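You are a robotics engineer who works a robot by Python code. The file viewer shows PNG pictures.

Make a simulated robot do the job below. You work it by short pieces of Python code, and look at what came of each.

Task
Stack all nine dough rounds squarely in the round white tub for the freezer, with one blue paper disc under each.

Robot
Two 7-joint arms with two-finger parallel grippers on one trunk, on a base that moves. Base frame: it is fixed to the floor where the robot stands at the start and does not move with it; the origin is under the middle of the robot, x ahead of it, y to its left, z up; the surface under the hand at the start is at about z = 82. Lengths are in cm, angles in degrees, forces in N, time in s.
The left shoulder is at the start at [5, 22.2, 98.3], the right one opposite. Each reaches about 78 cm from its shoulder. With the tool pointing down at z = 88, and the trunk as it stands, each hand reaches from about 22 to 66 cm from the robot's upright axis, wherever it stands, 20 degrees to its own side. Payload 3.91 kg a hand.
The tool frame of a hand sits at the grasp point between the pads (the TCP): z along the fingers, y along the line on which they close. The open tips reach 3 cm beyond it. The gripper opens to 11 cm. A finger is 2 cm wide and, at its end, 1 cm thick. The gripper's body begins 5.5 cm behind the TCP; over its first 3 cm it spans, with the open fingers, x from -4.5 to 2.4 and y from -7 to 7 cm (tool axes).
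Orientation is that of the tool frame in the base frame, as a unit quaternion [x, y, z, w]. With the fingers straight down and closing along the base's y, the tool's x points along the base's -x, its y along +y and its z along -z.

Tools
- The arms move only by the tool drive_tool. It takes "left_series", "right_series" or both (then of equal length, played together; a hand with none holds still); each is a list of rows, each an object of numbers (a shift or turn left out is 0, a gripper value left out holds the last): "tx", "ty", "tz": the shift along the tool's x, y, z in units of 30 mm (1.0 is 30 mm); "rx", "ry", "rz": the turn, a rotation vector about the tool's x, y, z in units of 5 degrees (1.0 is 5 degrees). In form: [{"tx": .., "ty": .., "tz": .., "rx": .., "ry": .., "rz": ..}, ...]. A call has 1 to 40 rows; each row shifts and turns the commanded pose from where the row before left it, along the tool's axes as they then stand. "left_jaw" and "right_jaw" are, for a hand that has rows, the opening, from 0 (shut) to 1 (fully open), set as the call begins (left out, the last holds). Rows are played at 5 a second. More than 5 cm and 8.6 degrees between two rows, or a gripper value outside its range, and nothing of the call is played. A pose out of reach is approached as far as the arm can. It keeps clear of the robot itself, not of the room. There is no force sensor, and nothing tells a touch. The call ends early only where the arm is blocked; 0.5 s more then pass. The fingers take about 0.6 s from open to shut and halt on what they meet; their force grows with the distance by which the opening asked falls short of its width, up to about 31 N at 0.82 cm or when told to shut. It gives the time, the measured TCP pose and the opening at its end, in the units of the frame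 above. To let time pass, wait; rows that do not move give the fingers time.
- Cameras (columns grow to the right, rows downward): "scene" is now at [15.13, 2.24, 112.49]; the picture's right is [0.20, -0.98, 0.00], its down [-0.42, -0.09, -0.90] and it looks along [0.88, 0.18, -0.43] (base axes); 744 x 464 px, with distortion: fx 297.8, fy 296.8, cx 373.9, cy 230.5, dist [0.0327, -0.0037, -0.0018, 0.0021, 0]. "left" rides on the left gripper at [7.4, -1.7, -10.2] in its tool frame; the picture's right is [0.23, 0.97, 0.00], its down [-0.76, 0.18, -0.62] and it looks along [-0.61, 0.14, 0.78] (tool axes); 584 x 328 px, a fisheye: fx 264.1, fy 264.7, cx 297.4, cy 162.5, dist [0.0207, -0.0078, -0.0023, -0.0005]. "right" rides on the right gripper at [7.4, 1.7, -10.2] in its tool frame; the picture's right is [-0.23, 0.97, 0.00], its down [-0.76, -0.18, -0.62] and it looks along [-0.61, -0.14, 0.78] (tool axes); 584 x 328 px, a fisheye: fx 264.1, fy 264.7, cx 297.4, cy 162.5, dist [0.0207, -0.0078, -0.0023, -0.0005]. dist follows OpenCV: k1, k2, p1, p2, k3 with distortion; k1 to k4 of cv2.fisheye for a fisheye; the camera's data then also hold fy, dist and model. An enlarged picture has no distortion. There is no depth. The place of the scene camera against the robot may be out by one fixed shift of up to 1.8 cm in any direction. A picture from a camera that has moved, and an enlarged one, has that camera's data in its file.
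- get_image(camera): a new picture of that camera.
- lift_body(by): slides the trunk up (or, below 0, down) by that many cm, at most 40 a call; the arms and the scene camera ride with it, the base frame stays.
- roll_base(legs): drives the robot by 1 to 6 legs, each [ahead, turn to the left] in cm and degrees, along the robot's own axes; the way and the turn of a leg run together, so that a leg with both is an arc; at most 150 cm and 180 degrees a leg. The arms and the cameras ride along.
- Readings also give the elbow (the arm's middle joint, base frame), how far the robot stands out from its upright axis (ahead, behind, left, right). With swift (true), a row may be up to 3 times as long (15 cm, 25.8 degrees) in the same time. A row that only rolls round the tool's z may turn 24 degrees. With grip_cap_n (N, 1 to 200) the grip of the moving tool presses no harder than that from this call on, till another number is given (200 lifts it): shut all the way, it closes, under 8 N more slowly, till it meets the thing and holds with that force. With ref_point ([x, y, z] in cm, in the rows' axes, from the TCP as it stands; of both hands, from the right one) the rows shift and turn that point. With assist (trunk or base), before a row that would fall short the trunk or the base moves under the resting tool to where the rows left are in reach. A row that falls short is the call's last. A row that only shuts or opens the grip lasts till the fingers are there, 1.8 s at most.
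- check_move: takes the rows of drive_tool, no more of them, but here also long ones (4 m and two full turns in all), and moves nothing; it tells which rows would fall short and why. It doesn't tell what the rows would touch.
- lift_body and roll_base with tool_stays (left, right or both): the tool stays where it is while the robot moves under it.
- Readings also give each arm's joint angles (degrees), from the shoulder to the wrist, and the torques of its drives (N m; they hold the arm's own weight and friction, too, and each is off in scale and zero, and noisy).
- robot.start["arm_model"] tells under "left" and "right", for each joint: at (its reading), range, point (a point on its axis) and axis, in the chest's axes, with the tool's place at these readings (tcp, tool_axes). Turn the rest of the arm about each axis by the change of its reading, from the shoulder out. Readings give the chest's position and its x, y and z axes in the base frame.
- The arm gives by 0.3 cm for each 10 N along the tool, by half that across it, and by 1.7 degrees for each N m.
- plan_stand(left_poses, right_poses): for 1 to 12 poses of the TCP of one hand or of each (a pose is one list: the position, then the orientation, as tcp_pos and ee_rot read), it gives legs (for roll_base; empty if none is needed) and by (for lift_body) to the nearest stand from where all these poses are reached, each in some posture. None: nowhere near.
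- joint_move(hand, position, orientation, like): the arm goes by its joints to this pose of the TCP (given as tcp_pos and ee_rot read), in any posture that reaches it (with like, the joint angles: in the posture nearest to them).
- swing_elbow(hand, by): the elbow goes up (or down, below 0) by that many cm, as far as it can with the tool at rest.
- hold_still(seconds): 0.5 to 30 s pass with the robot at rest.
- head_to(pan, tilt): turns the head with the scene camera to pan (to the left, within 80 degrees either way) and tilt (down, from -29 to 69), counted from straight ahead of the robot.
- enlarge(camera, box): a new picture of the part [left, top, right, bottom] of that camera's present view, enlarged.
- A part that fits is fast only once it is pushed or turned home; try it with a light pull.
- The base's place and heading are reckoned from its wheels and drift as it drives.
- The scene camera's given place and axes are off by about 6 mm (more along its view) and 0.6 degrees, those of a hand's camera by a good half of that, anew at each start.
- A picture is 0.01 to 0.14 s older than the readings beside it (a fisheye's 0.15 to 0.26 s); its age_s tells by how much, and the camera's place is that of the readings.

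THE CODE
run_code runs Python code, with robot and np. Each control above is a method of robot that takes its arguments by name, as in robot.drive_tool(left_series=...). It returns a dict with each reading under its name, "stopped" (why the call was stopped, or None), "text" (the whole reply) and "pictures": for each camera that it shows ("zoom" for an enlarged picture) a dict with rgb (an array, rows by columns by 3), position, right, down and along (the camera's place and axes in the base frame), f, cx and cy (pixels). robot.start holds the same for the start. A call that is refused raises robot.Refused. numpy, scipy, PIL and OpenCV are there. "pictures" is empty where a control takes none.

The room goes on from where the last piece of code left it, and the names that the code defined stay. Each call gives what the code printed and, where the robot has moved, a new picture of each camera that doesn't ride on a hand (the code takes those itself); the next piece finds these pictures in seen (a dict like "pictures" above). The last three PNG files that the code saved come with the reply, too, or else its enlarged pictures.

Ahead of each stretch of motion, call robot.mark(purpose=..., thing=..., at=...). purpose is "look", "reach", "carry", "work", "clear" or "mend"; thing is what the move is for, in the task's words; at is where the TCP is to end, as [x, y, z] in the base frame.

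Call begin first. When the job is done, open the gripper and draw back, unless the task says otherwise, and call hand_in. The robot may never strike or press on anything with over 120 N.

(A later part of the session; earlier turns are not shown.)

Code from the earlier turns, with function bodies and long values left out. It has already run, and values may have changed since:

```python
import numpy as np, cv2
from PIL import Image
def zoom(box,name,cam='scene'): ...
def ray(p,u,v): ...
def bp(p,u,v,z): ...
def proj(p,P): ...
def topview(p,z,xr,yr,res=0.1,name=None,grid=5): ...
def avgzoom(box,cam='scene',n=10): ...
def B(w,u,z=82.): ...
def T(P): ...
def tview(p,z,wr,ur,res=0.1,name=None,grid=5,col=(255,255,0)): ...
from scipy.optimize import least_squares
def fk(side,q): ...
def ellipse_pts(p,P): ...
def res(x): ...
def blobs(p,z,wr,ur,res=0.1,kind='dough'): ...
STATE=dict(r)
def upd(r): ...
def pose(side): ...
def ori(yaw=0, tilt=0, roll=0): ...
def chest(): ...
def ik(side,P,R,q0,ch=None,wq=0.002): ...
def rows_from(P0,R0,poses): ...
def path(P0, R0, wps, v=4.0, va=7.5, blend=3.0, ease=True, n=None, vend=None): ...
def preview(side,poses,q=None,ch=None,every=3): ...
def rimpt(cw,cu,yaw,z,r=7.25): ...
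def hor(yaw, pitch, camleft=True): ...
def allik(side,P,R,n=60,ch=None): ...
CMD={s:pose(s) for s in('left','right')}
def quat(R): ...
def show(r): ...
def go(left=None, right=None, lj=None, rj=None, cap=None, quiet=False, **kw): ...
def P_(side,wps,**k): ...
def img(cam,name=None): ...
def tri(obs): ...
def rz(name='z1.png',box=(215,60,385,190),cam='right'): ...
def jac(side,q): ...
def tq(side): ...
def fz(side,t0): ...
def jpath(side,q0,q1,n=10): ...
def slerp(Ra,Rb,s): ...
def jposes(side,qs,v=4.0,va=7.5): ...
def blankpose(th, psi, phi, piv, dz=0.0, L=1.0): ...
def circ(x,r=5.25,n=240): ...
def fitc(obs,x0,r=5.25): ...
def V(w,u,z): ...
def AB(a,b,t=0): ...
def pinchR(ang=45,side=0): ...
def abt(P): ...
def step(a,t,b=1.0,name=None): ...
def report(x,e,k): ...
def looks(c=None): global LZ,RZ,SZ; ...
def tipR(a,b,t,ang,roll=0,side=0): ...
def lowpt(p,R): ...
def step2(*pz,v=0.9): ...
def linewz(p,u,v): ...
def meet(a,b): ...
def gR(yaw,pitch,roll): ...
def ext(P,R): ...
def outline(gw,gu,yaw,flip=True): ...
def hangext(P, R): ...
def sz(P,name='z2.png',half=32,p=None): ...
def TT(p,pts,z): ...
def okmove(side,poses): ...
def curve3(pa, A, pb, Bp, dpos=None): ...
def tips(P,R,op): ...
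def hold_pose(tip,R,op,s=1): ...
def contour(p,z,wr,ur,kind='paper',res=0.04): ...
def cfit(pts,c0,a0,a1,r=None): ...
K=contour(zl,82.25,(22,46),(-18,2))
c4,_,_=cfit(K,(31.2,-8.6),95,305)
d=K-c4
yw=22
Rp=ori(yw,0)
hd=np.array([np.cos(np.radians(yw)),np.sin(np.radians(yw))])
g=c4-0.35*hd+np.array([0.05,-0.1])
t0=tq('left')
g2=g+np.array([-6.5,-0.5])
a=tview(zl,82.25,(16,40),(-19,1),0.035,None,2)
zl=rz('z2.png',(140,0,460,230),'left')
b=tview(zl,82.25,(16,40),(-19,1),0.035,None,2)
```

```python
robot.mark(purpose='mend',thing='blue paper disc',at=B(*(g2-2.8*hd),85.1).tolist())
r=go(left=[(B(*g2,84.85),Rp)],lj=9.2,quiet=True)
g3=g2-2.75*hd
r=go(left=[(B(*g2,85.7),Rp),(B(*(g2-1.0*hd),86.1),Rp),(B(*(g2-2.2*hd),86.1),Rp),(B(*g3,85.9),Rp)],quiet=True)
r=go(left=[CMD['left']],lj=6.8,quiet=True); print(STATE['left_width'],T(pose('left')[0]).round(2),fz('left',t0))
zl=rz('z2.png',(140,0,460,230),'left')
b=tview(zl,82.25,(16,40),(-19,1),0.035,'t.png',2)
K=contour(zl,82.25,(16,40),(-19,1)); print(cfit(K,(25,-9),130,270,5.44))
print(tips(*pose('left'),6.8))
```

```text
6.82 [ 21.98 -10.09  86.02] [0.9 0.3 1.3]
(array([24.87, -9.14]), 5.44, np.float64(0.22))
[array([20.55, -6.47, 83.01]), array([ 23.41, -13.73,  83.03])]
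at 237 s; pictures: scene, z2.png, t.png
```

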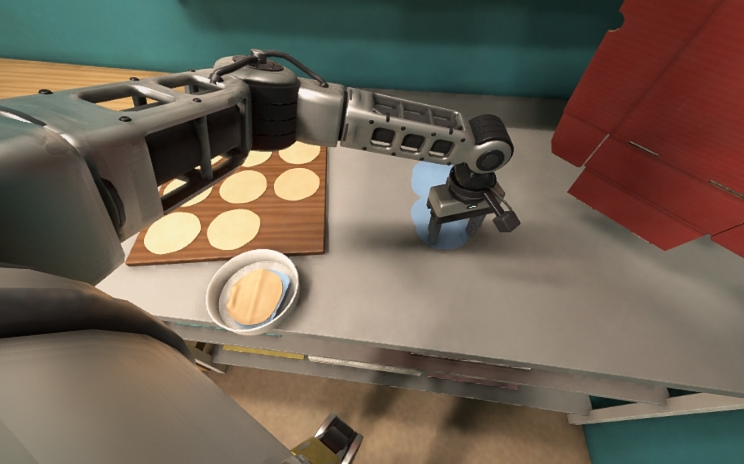

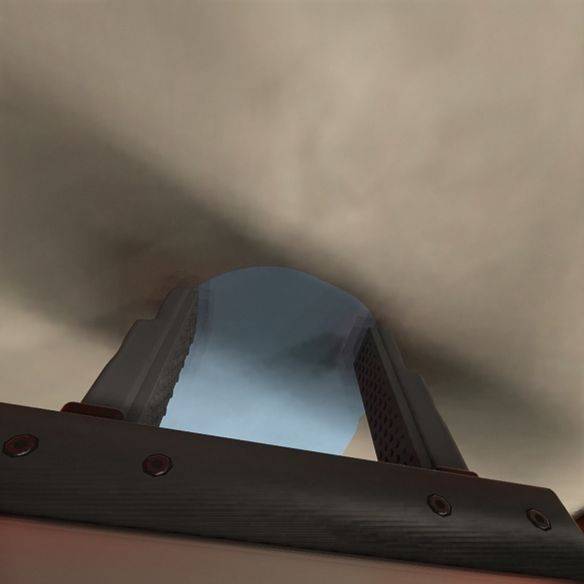

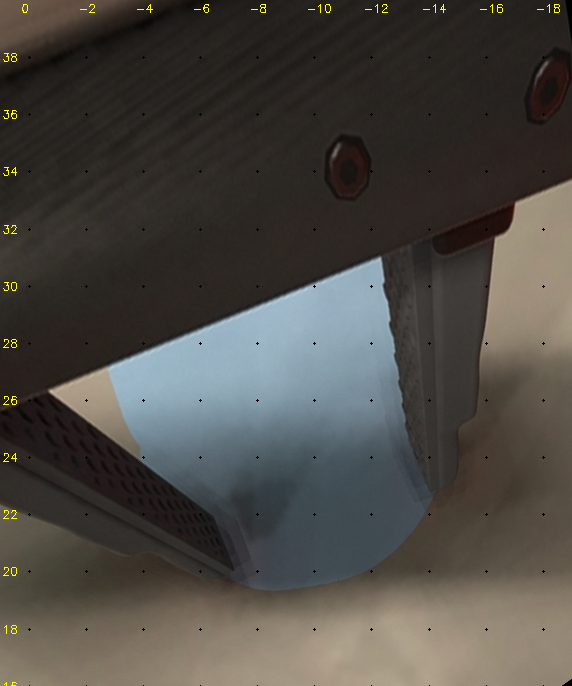

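```python
robot.mark(purpose='work',thing='blue paper disc',at=B(*(g3+np.array([-6,0])),85.1).tolist())
g4=g3+np.array([-6.0,0.0])
pp=[(B(*g3,85.2),Rp),(B(*g3,84.9),Rp)]+path(B(*g3,84.9),Rp,[(B(*g4,84.9),Rp)],v=2.0)
r=go(left=pp,quiet=True); print(T(pose('left')[0]).round(2),fz('left',t0))
zl=rz('z2.png',(140,0,460,230),'left')
zs=sz(B(*g3,83),'z3.png',45)
```

```text
[16.09 -9.91 85.18] [3.4 2.1 6.7]
at 239 s; pictures: scene, z2.png, z3.png
```

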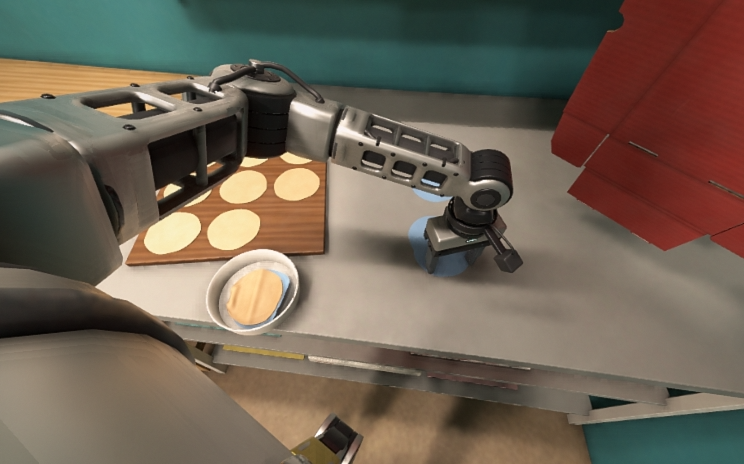

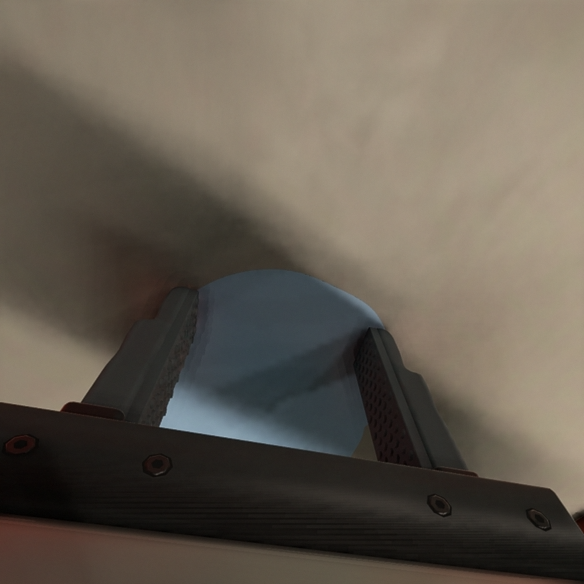

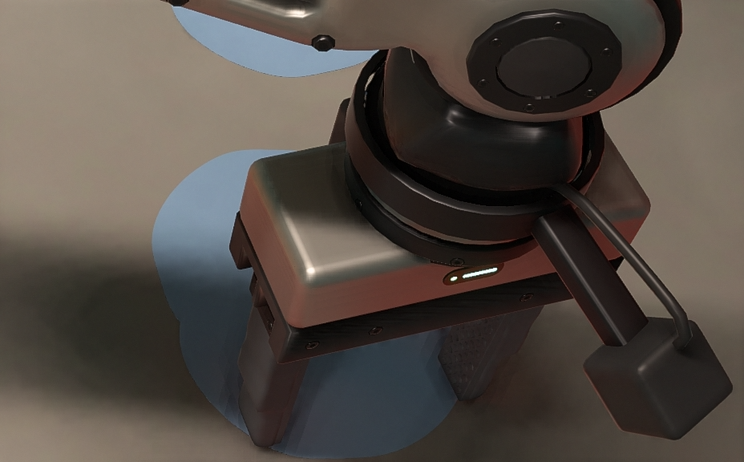

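```python
Rq=ori(-69,0)
robot.mark(purpose='mend',thing='blue paper disc',at=B(18.9,-9.1,85.1).tolist())
pp=[(B(*g4,85.8),Rp)]+path(B(*g4,85.8),Rp,[(B(18.9,-9.1,88.5),Rq)],va=16)
r=go(left=pp,lj=6.9,quiet=True) if False else None
pp=[(B(*g4,85.9),Rp)]+path(B(*g4,85.9),Rp,[(B(18.9,-9.1,88.5),Rq)],va=8.3)
print(len(pp),okmove('left',pp))
r=go(left=pp)
zl=rz('z2.png',(140,0,460,230),'left')
b=tview(zl,82.25,(10,32),(-19,1),0.035,'t.png',2)
K=contour(zl,82.25,(10,32),(-19,1)); print(cfit(K,(18.9,-9.1),100,200,5.44),cfit(K,(22.3,-7.8),10,110,5.44))
```

```text
14 every row is in reach
left wuz [18.68 -8.91 88.76] off [-0.22  0.19  0.26] rot [ 0.4 -0.1  0.2] w 6.86 q [76.0, 27.0, -99.0, 89.0, 78.0, -75.0, 21.0] elb [ 17.  19. 116.]
right wuz [  5.39 -32.88 141.37] off [ 0.06 -0.01  0.06] rot [ 0.  -0.  -0.1] w 0.22 q [-37.0, 147.0, 88.0, 88.0, -81.0, 107.0, 158.0] elb [-23. -40. 143.]
t 242.1 stopped None
(array([18.56, -8.58]), 5.44, np.float64(0.06)) (array([21.64, -7.53]), 5.44, np.float64(0.06))
at 242 s; pictures: scene, z2.png, t.png
```

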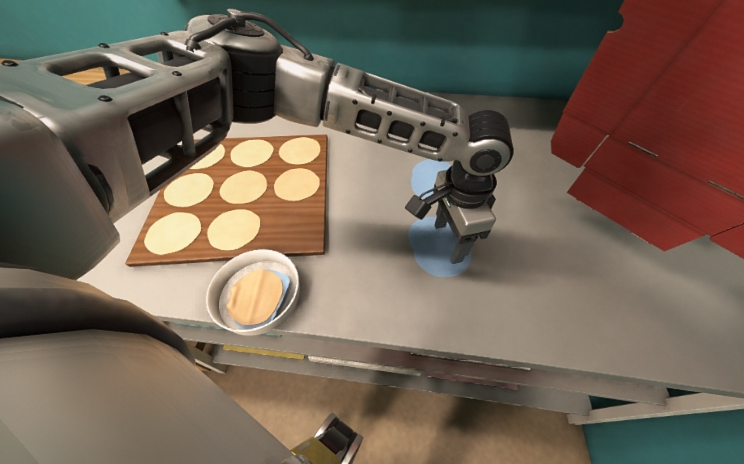

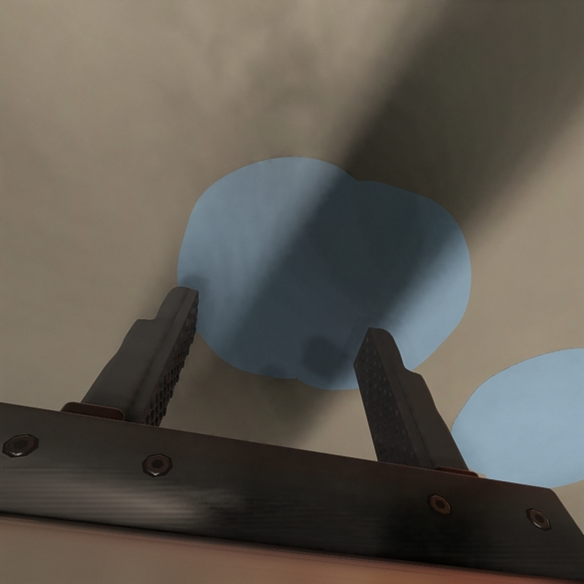

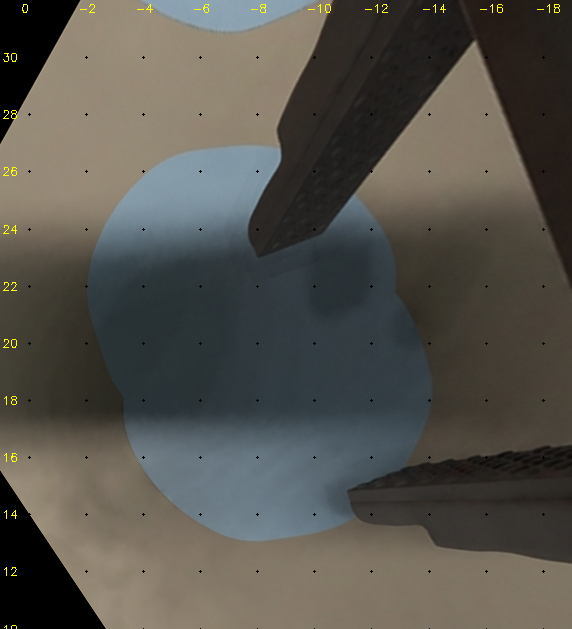

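```python
c4=np.array([18.56,-8.58]); ax=np.array([np.cos(np.radians(19.5)),np.sin(np.radians(19.5))])
g=c4+5.65*ax+np.array([0.1,-0.15])
Rq=ori(-70.5,0,-0.8)
robot.mark(purpose='work',thing='blue paper disc',at=B(*g,85.1).tolist())
pp=P_('left',[(B(*g,86.6),Rq),(B(*g,85.8),Rq)],v=2.5,blend=0.7)
r=go(left=pp,lj=2.6,quiet=True); t0=tq('left'); show(r)
r=go(left=[(B(*g,85.1),Rq),(B(*g,84.4),Rq)]); print(fz('left',t0),tips(*pose('left'),2.6))
zl=rz('z1.png',(140,0,460,230),'left')
r=go(left=[(B(*g,84.4),ori(-70.5,0,-0.5))],lj=5.5,quiet=True); print(STATE['left_width'],fz('left',t0),tips(*pose('left'),5.5))
zl=rz('z2.png',(140,0,460,230),'left')
b=tview(zl,82.25,(8,34),(-19,1),0.035,'t.png',2)
```

```text
left wuz [23.92 -6.66 85.68] off [-0.06  0.18 -0.12] rot [-0.  -0.3  0.1] w 2.66 q [74.0, 28.0, -100.0, 78.0, 80.0, -70.0, 7.0] elb [ 16.  20. 114.]
right wuz [  5.38 -32.88 141.37] off [ 0.05 -0.01  0.06] rot [ 0.  -0.  -0.1] w 0.22 q [-37.0, 147.0, 88.0, 88.0, -81.0, 107.0, 158.0] elb [-23. -40. 143.]
t 243.6 stopped None
left wuz [23.97 -6.73 85.06] off [-0.02  0.11  0.66] rot [-0.3 -0.5 -0.1] w 2.63 q [74.0, 27.0, -100.0, 77.0, 80.0, -70.0, 7.0] elb [ 16.  19. 114.]
right wuz [  5.28 -32.95 141.41] off [-0.05 -0.08  0.1 ] rot [ 0.2  0.1 -0.1] w 0.22 q [-37.0, 147.0, 88.0, 88.0, -81.0, 107.0, 158.0] elb [-23. -40. 143.]
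t 244.5 stopped None
[-2.6  4.6 15.6] [array([25.65, -6.16, 82.04]), array([22.26, -7.37, 82.08])]
5.51 [-2.6  0.4 13. ] [array([26.89, -5.91, 82.1 ]), array([20.75, -8.05, 82.12])]
at 245 s; pictures: scene, z1.png, z2.png, t.png
```

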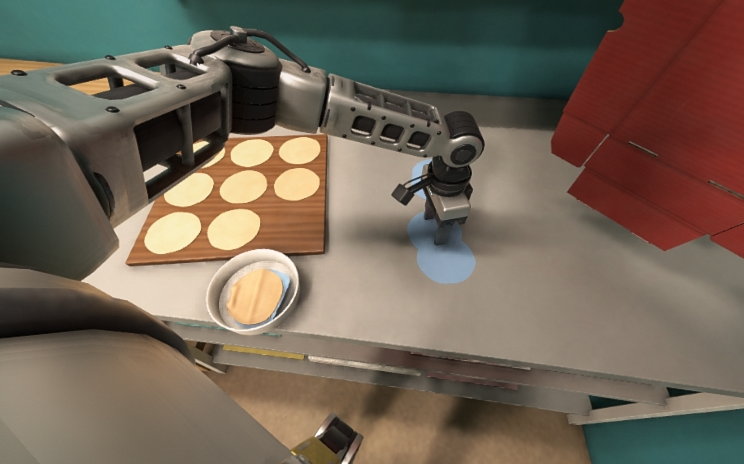

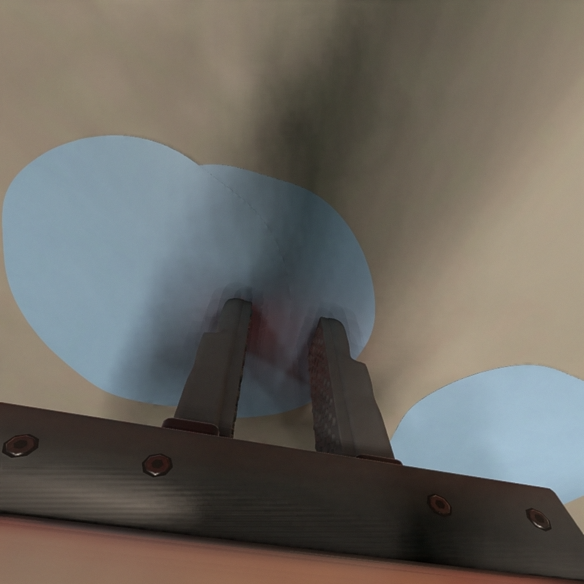

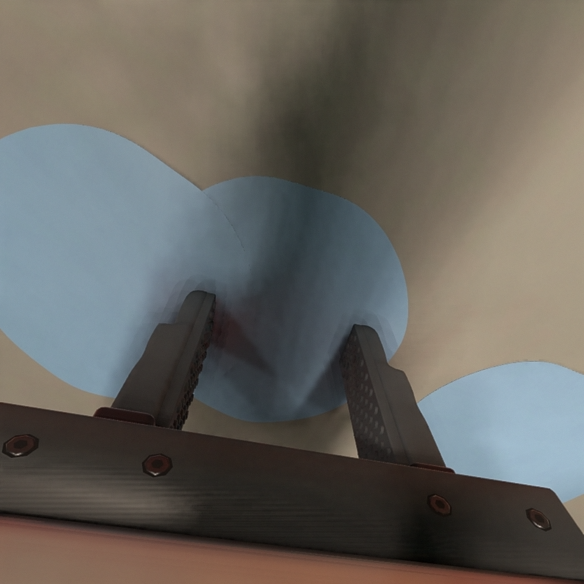

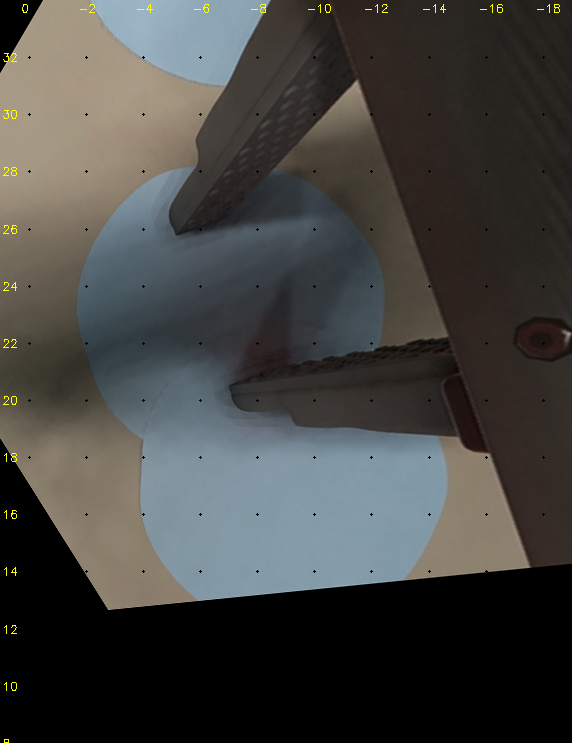

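```python
g5=g-1.2*ax
r=go(left=[(B(*(g-0.6*ax),84.55),ori(-70.5,0,-0.3)),(B(*g5,84.55),ori(-70.5,0,-0.2))],lj=10.9,quiet=True); print(STATE['left_width'],fz('left',t0),tips(*pose('left'),10.9))
c4n=c4-5.35*ax+np.array([0.0,-0.3])
Rq=ori(-70.5,0,0)
robot.mark(purpose='reach',thing='blue paper disc',at=B(*c4n,85.1).tolist())
pp=P_('left',[(B(*g5,86.8),Rq),(B(*c4n,87.5),Rq)],v=3,blend=1)
r=go(left=pp); 
zl=rz('z2.png',(140,0,460,230),'left')
b=tview(zl,82.25,(6,32),(-19,1),0.035,'t.png',2)
K=contour(zl,82.25,(6,19),(-19,1)); print(cfit(K,c4n,70,290,5.44),c4n)
```

```text
10.96 [ 2.9  1.4 10. ] [array([28.61, -5.29, 82.12]), array([17.37, -9.21, 82.12])]
left wuz [ 13.49 -10.51  87.6 ] off [-0.03  0.15  0.1 ] rot [ 0.2 -0.1  0.5] w 10.96 q [76.0, 23.0, -101.0, 95.0, 75.0, -75.0, 30.0] elb [ 16.  17. 115.]
right wuz [  5.32 -32.88 141.41] off [-0.01 -0.02  0.1 ] rot [ 0.1  0.1 -0.1] w 0.22 q [-37.0, 147.0, 88.0, 88.0, -81.0, 107.0, 158.0] elb [-23. -40. 143.]
t 247.7 stopped None
(array([ 13.57, -10.47]), 5.44, np.float64(0.07)) [ 13.51686802 -10.6658667 ]
at 248 s; pictures: scene, z2.png, t.png
```

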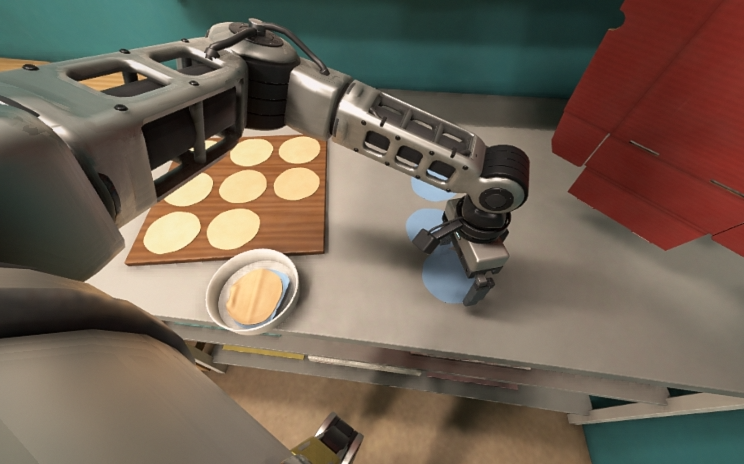

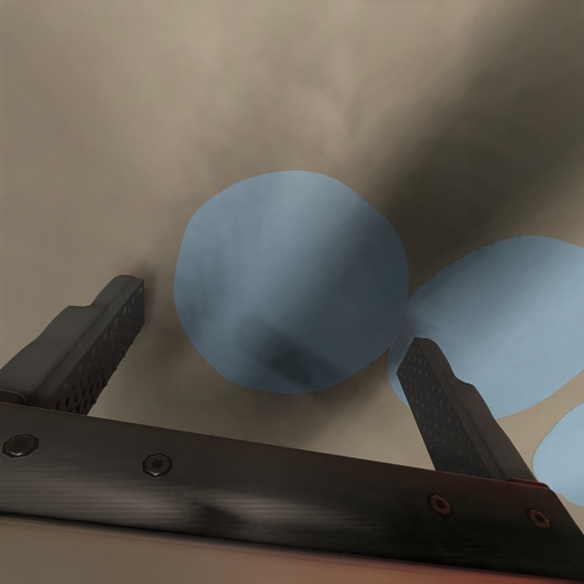

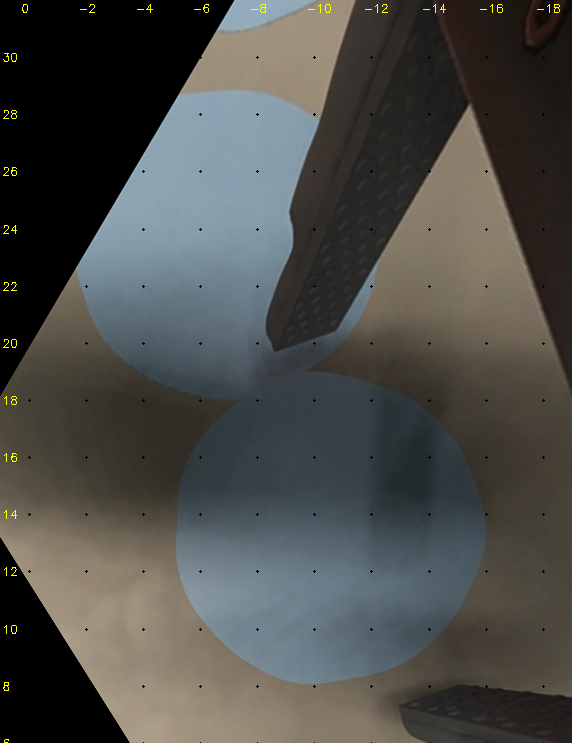

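```python
g=np.array([13.6,-10.62]); Rq=ori(-38,0,0)
robot.mark(purpose='reach',thing='blue paper disc',at=B(*g,85.1).tolist())
pp=P_('left',[(B(*g,85.8),Rq)],va=8.3)+[(B(*g,85.2),Rq),(B(*g,84.75),Rq)]
r=go(left=pp,lj=9.4,quiet=True); print(STATE['left_width'],T(pose('left')[0]).round(2))
r=go(left=[(B(*g,84.85),Rq)],lj=7.0,quiet=True); print(STATE['left_width'],T(pose('left')[0]).round(2))
zl=rz('z1.png',(140,0,460,230),'left')
zs=sz(B(*g,84),'z3.png',35)
```

```text
9.41 [ 13.5  -10.46  85.02]
6.93 [ 13.49 -10.48  85.04]
at 251 s; pictures: scene, z1.png, z3.png
```

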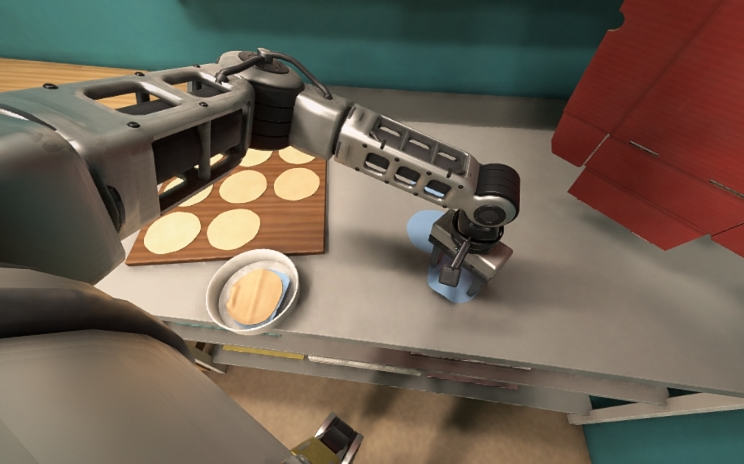

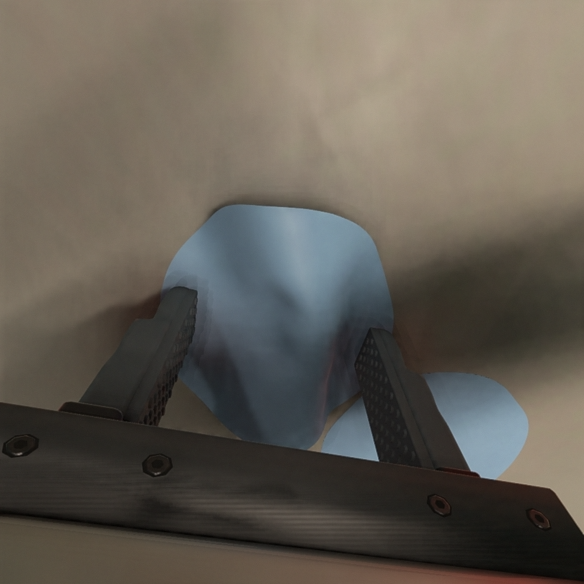

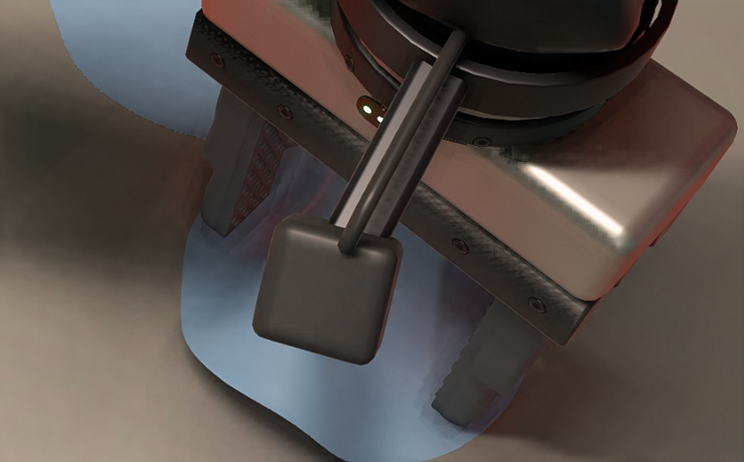

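```python
r=go(left=[(B(*g,84.95),Rq)],lj=4.3,quiet=True); print(STATE['left_width'],T(pose('left')[0]).round(2))
zl=rz('z1.png',(140,0,460,230),'left')
robot.mark(purpose='carry',thing='blue paper disc',at=B(5.4,23,87).tolist())
r=go(left=P_('left',[(B(*g,87.6),Rq)],v=1.2),quiet=True); print(STATE['left_width'],T(pose('left')[0]).round(2))
zl=rz('z2.png',(140,0,460,230),'left')
zs=sz(B(*g,84),'z3.png',35)
```

```text
4.25 [ 13.51 -10.4   85.18]
4.21 [ 13.41 -10.3   87.84]
at 253 s; pictures: scene, z1.png, z2.png, z3.png
```

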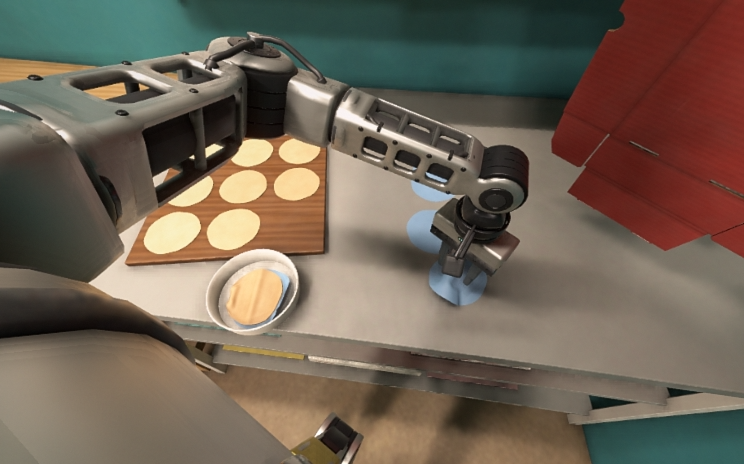

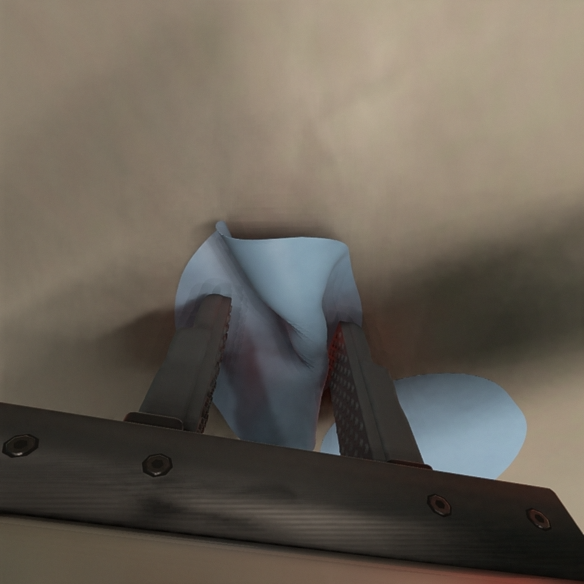

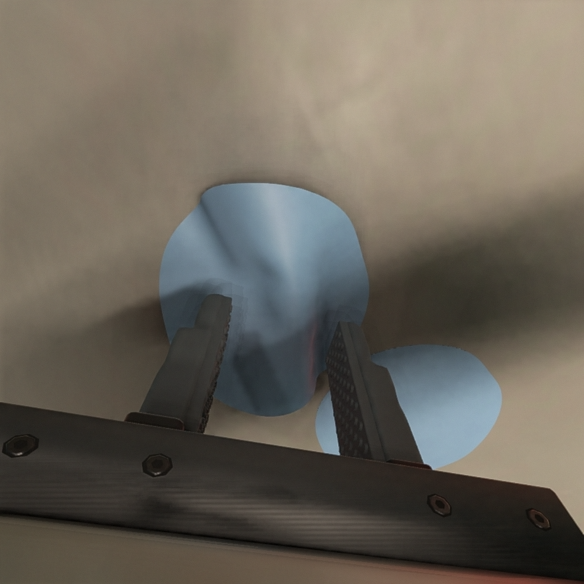

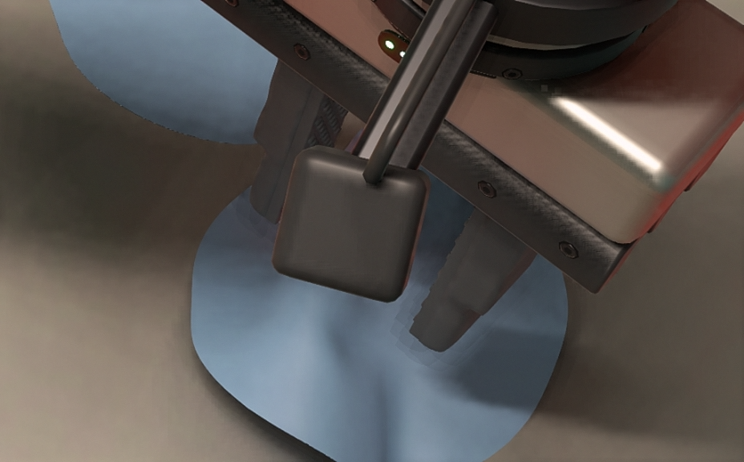

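```python
zl=rz('z2.png',(215,60,360,185),'left')
zz=rz(None or 'z1.png',(140,0,460,230),'left')
b=tview(zz,82.3,(6,22),(-19,-3),0.025,'t.png',2)
K=contour(zz,82.25,(6,18),(-19,-3)); print(cfit(K,(13.5,-10.5),70,290))
```

```text
(array([ 12.88, -11.3 ]), np.float64(4.87), np.float64(0.17))
at 253 s; pictures: z2.png, z1.png, t.png
```

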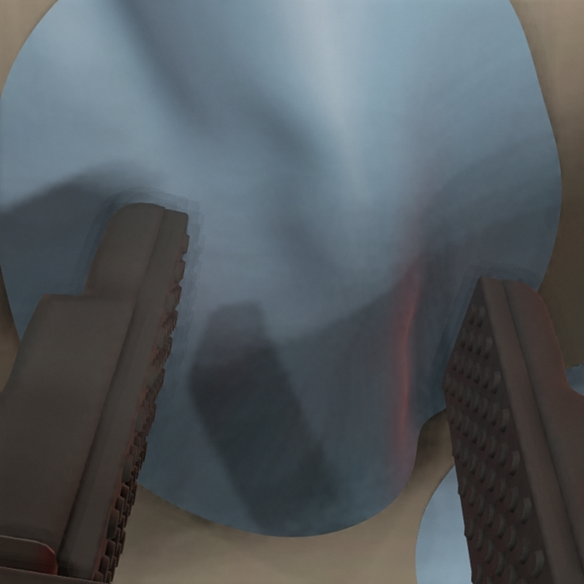

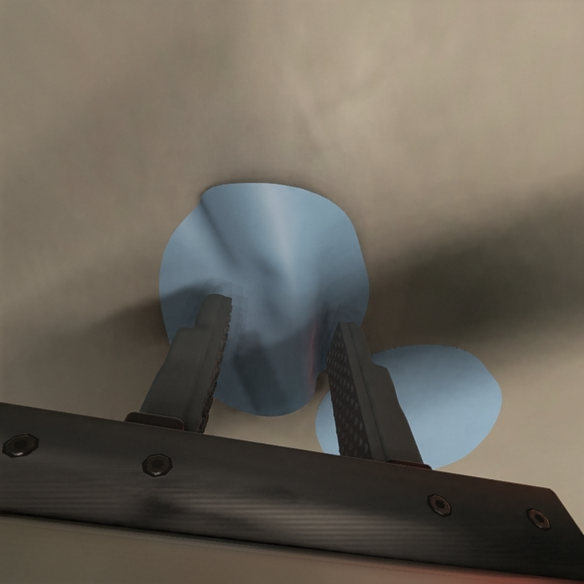

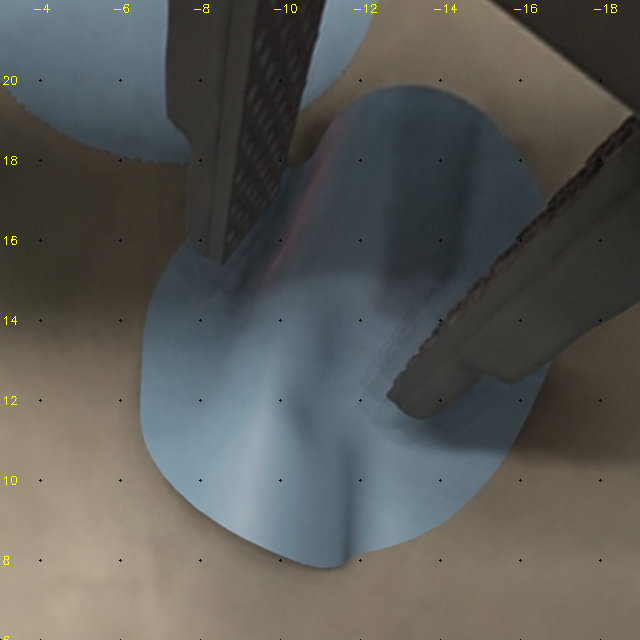

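```python
g=np.array([9.5,-11.5]); Rq=ori(-5,0,0)
robot.mark(purpose='mend',thing='blue paper disc',at=B(*g,85.1).tolist())
pp=P_('left',[(B(*g,87.0),Rq),(B(*g,85.6),Rq)],va=8.3,blend=0.6)+[(B(*g,84.8),Rq)]
print(okmove('left',pp))
r=go(left=pp,lj=2.2,quiet=True); print(STATE['left_width'],T(pose('left')[0]).round(2))
zl=rz('z1.png',(180,30,420,230),'left')
r=go(left=[(B(*g,84.85),Rq)]*2,lj=0,quiet=True); print(STATE['left_width'],T(pose('left')[0]).round(2))
robot.mark(purpose='carry',thing='blue paper disc',at=B(5.4,23,87).tolist())
r=go(left=P_('left',[(B(*g,88.5),Rq)],v=2),quiet=True); print(STATE['left_width'],T(pose('left')[0]).round(2))
zl=rz('z2.png',(180,30,420,230),'left')
zs=sz(B(12,-11,85),'z3.png',35)
```

```text
every row is in reach
2.22 [  9.27 -11.28  85.11]
0.17 [  9.3  -11.26  85.16]
0.17 [  9.39 -11.35  88.48]
at 257 s; pictures: scene, z1.png, z2.png, z3.png
```

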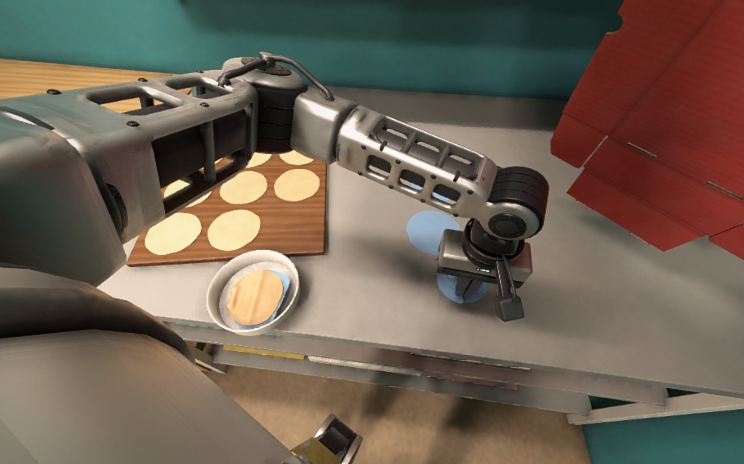

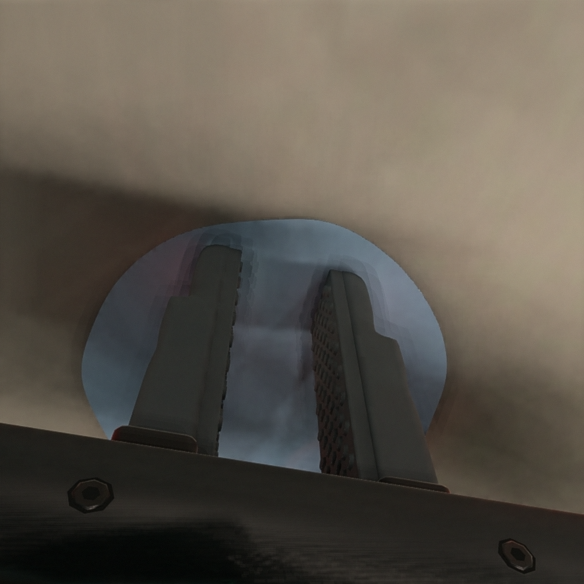

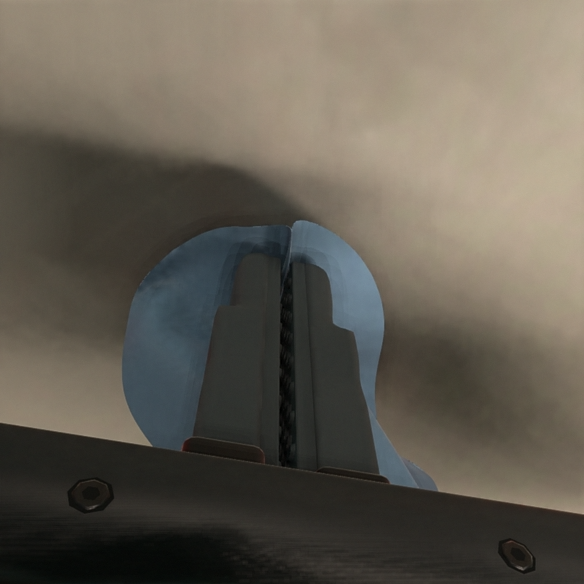

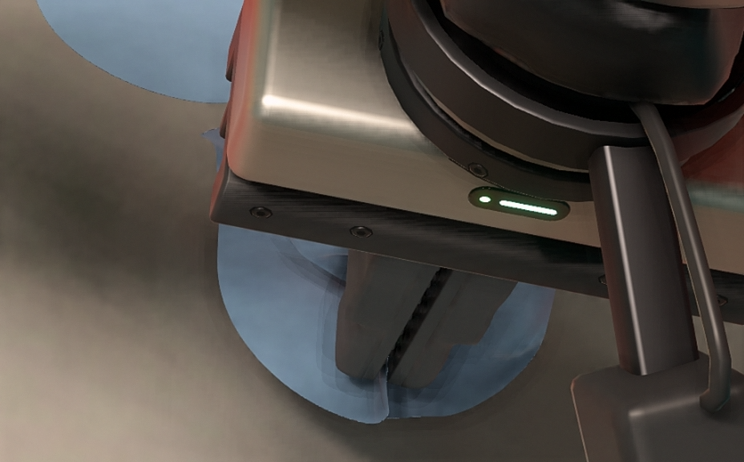

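```python
Rt=ori(-105,0); tp=np.array([6.0,26.5])
pp=P_('left',[(B(9.4,-6,91.5),ori(-18,0)),(B(6.8,25.5,91.3),ori(-105,0)),(B(*tp,87.8),Rt)],v=4.2,va=8.3,blend=2)
print(len(pp),okmove('left',pp)); q=preview('left',pp)
```

```text
15 every row is in reach
0 [  9.5 -10.4  89.1] [ 71.  23. -95. 102.  70. -82.  99.] 0.0 elbow [ 16.  17. 113.]
3 [ 9.  -1.4 91.5] [ 74.  40. -98. 121.  70. -81.  78.] 0.0 elbow [ 16.  26. 116.]
6 [ 8.3  7.2 91.4] [  76.   59. -104.  133.   66.  -77.   49.] 0.0 elbow [ 13.  35. 118.]
9 [ 7.6 15.9 91.4] [  76.   80. -109.  141.   62.  -72.   12.] 0.0 elbow [  6.  43. 120.]
12 [ 6.9 24.6 91.2] [  73.  102. -110.  141.   62.  -65.  -32.] 0.0 elbow [ -4.  48. 123.]
14 [ 6.  26.5 87.8] [  69.  102. -116.  137.   56.  -58.  -35.] 0.0 elbow [ -4.  48. 123.]
at 257 s; pictures: scene
```

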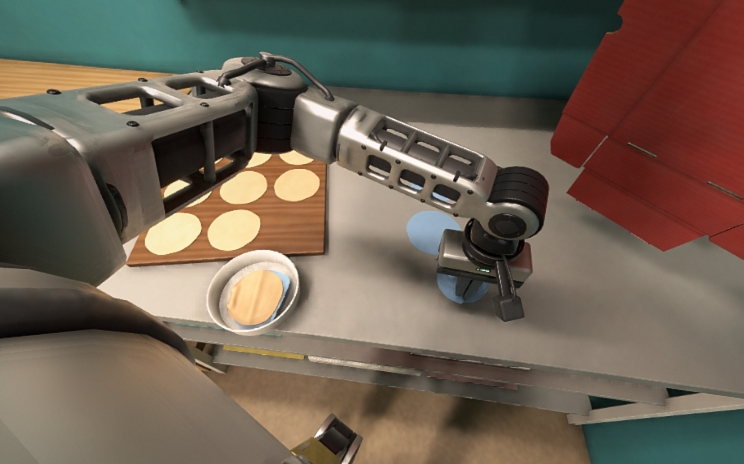

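```python
r=go(left=pp)
pl=img('left'); zl=rz('z2.png',(160,20,440,230),'left')
a=tview(pl,82.7,(-4,16),(12,32),0.035,'t.png',2)
zs=sz(B(5.4,23,85),'z1.png',40)
```

```text
left wuz [ 5.96 26.85 87.88] off [-0.04  0.35  0.08] rot [-0.  -0.2  0.3] w 0.15 q [68.0, 103.0, -113.0, 138.0, 57.0, -58.0, -37.0] elb [ -4.  48. 123.]
right wuz [  5.31 -32.87 141.41] off [-0.02 -0.01  0.1 ] rot [ 0.   0.1 -0. ] w 0.22 q [-37.0, 147.0, 88.0, 87.0, -81.0, 107.0, 158.0] elb [-23. -40. 143.]
t 260.2 stopped None
at 260 s; pictures: scene, z2.png, t.png, z1.png
```

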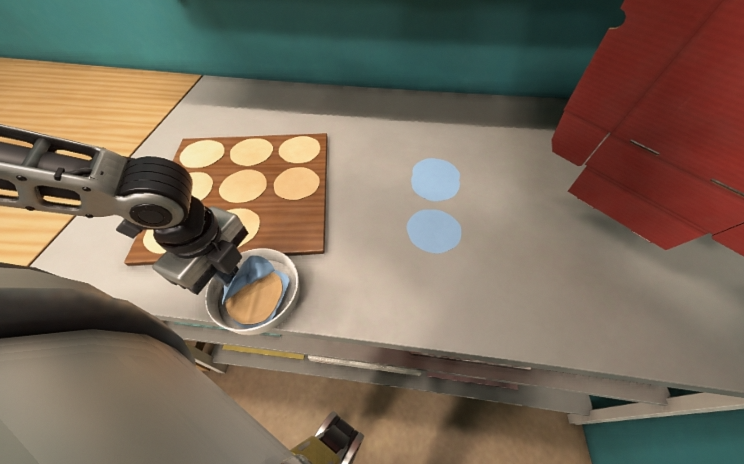

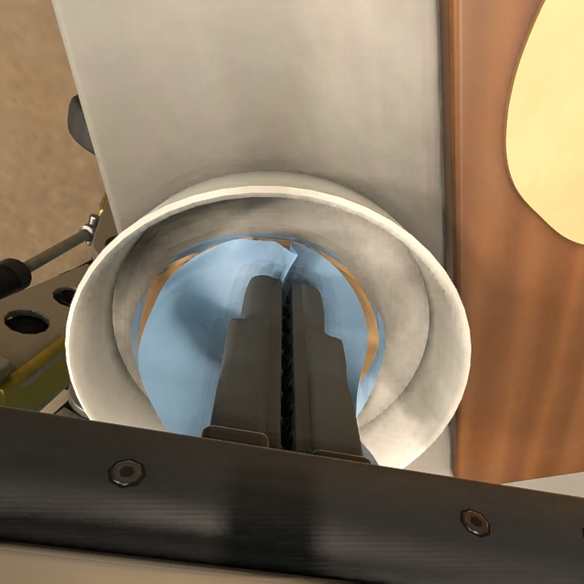

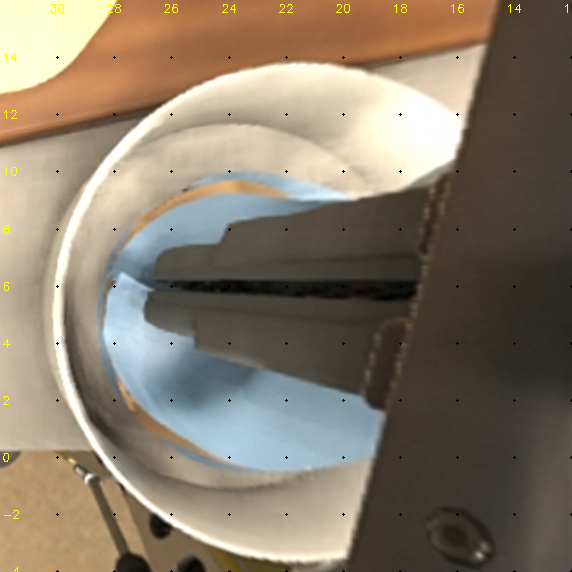

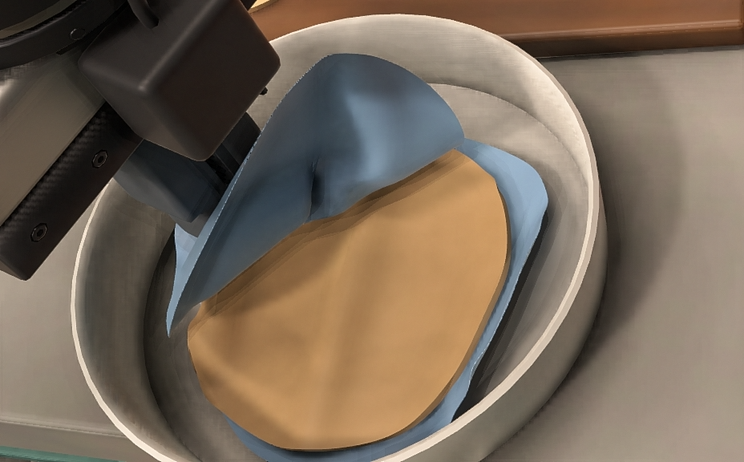

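```python
t0=tq('left'); tp=np.array([5.9,26.4])
r=go(left=P_('left',[(B(*tp,85.3),Rt)],v=1.2),quiet=True); print(T(pose('left')[0]).round(2),fz('left',t0))
zs=sz(B(5.4,23,85),'z3.png',40)
robot.mark(purpose='work',thing='blue paper disc',at=B(*tp,85.6).tolist())
r=go(left=[CMD['left']],lj=2.5,quiet=True); print(STATE['left_width'],T(pose('left')[0]).round(2),fz('left',t0))
pl=img('left'); zl=rz('z2.png',(160,20,440,230),'left')
zs=sz(B(5.4,23,85),'z1.png',40)
```

```text
[ 5.97 26.67 85.75] [2.4 0.7 6.1]
2.37 [ 5.94 26.52 85.63] [ 1.4  0.6 11.1]
at 262 s; pictures: scene, z3.png, z2.png, z1.png
```

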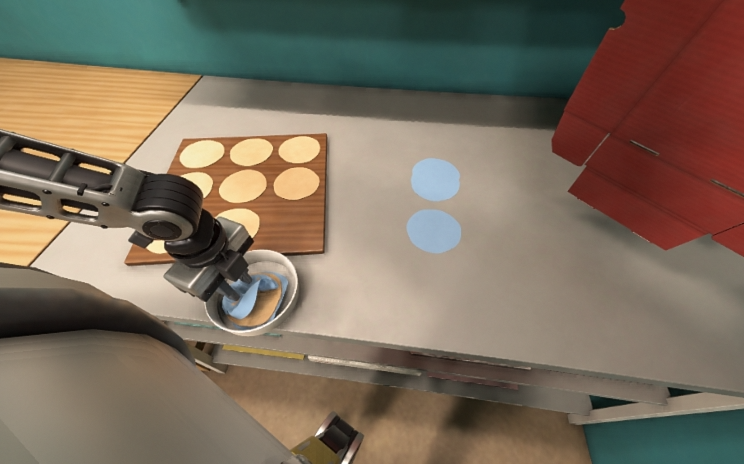

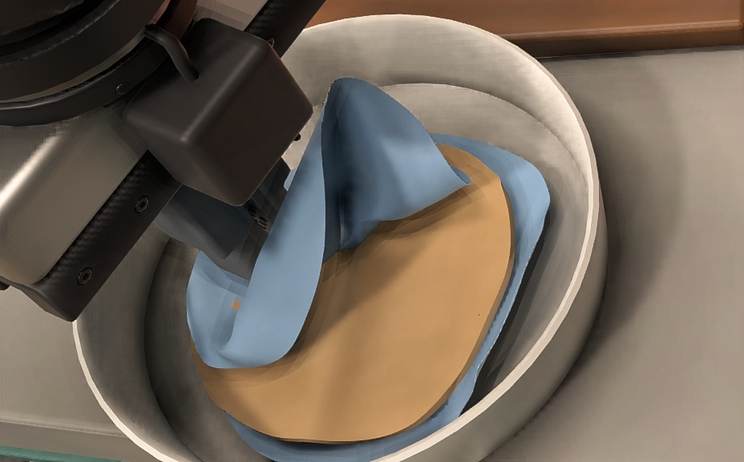

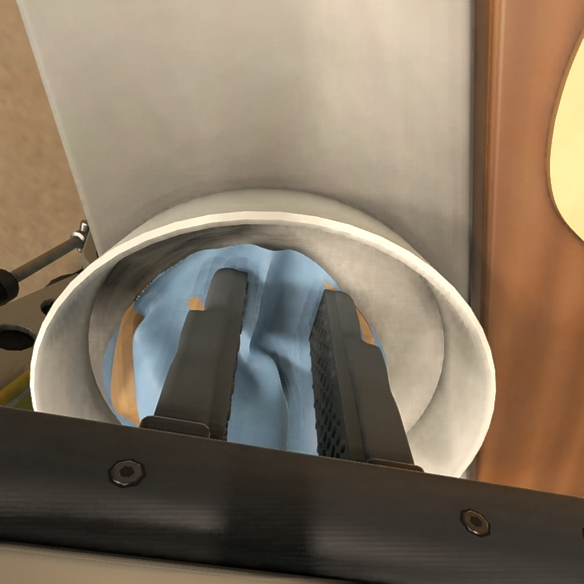

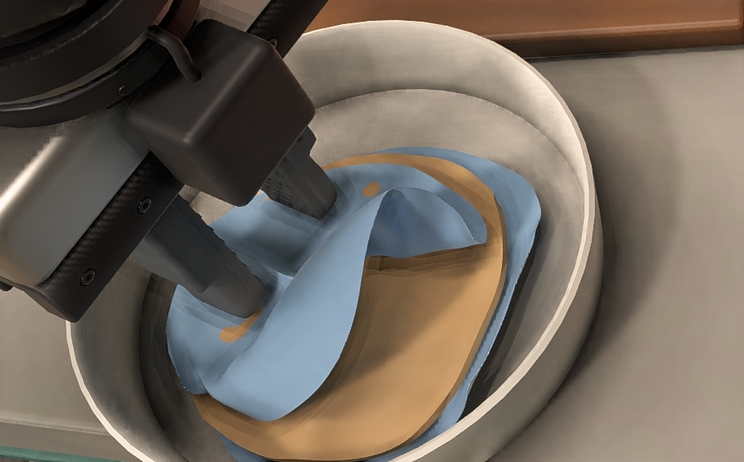

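```python
r=go(left=[(B(*tp,85.5),Rt)],lj=3.7,quiet=True); print(STATE['left_width'],T(pose('left')[0]).round(2),fz('left',t0))
zs=sz(B(5.4,23,85),'z3.png',40)
robot.mark(purpose='clear',thing='blue paper disc',at=B(6.0,25.5,89.5).tolist())
r=go(left=P_('left',[(B(*tp,87),Rt),(B(6.0,25.5,90),Rt)],v=1.6,blend=0.6),quiet=True)
pl=img('left'); zl=rz('z2.png',(160,20,440,230),'left')
zs=sz(B(5.4,23,85),'z1.png',40)
```

```text
3.65 [ 5.92 26.52 85.64] [ 0.4 -1.1  5. ]
at 264 s; pictures: scene, z3.png, z2.png, z1.png
```

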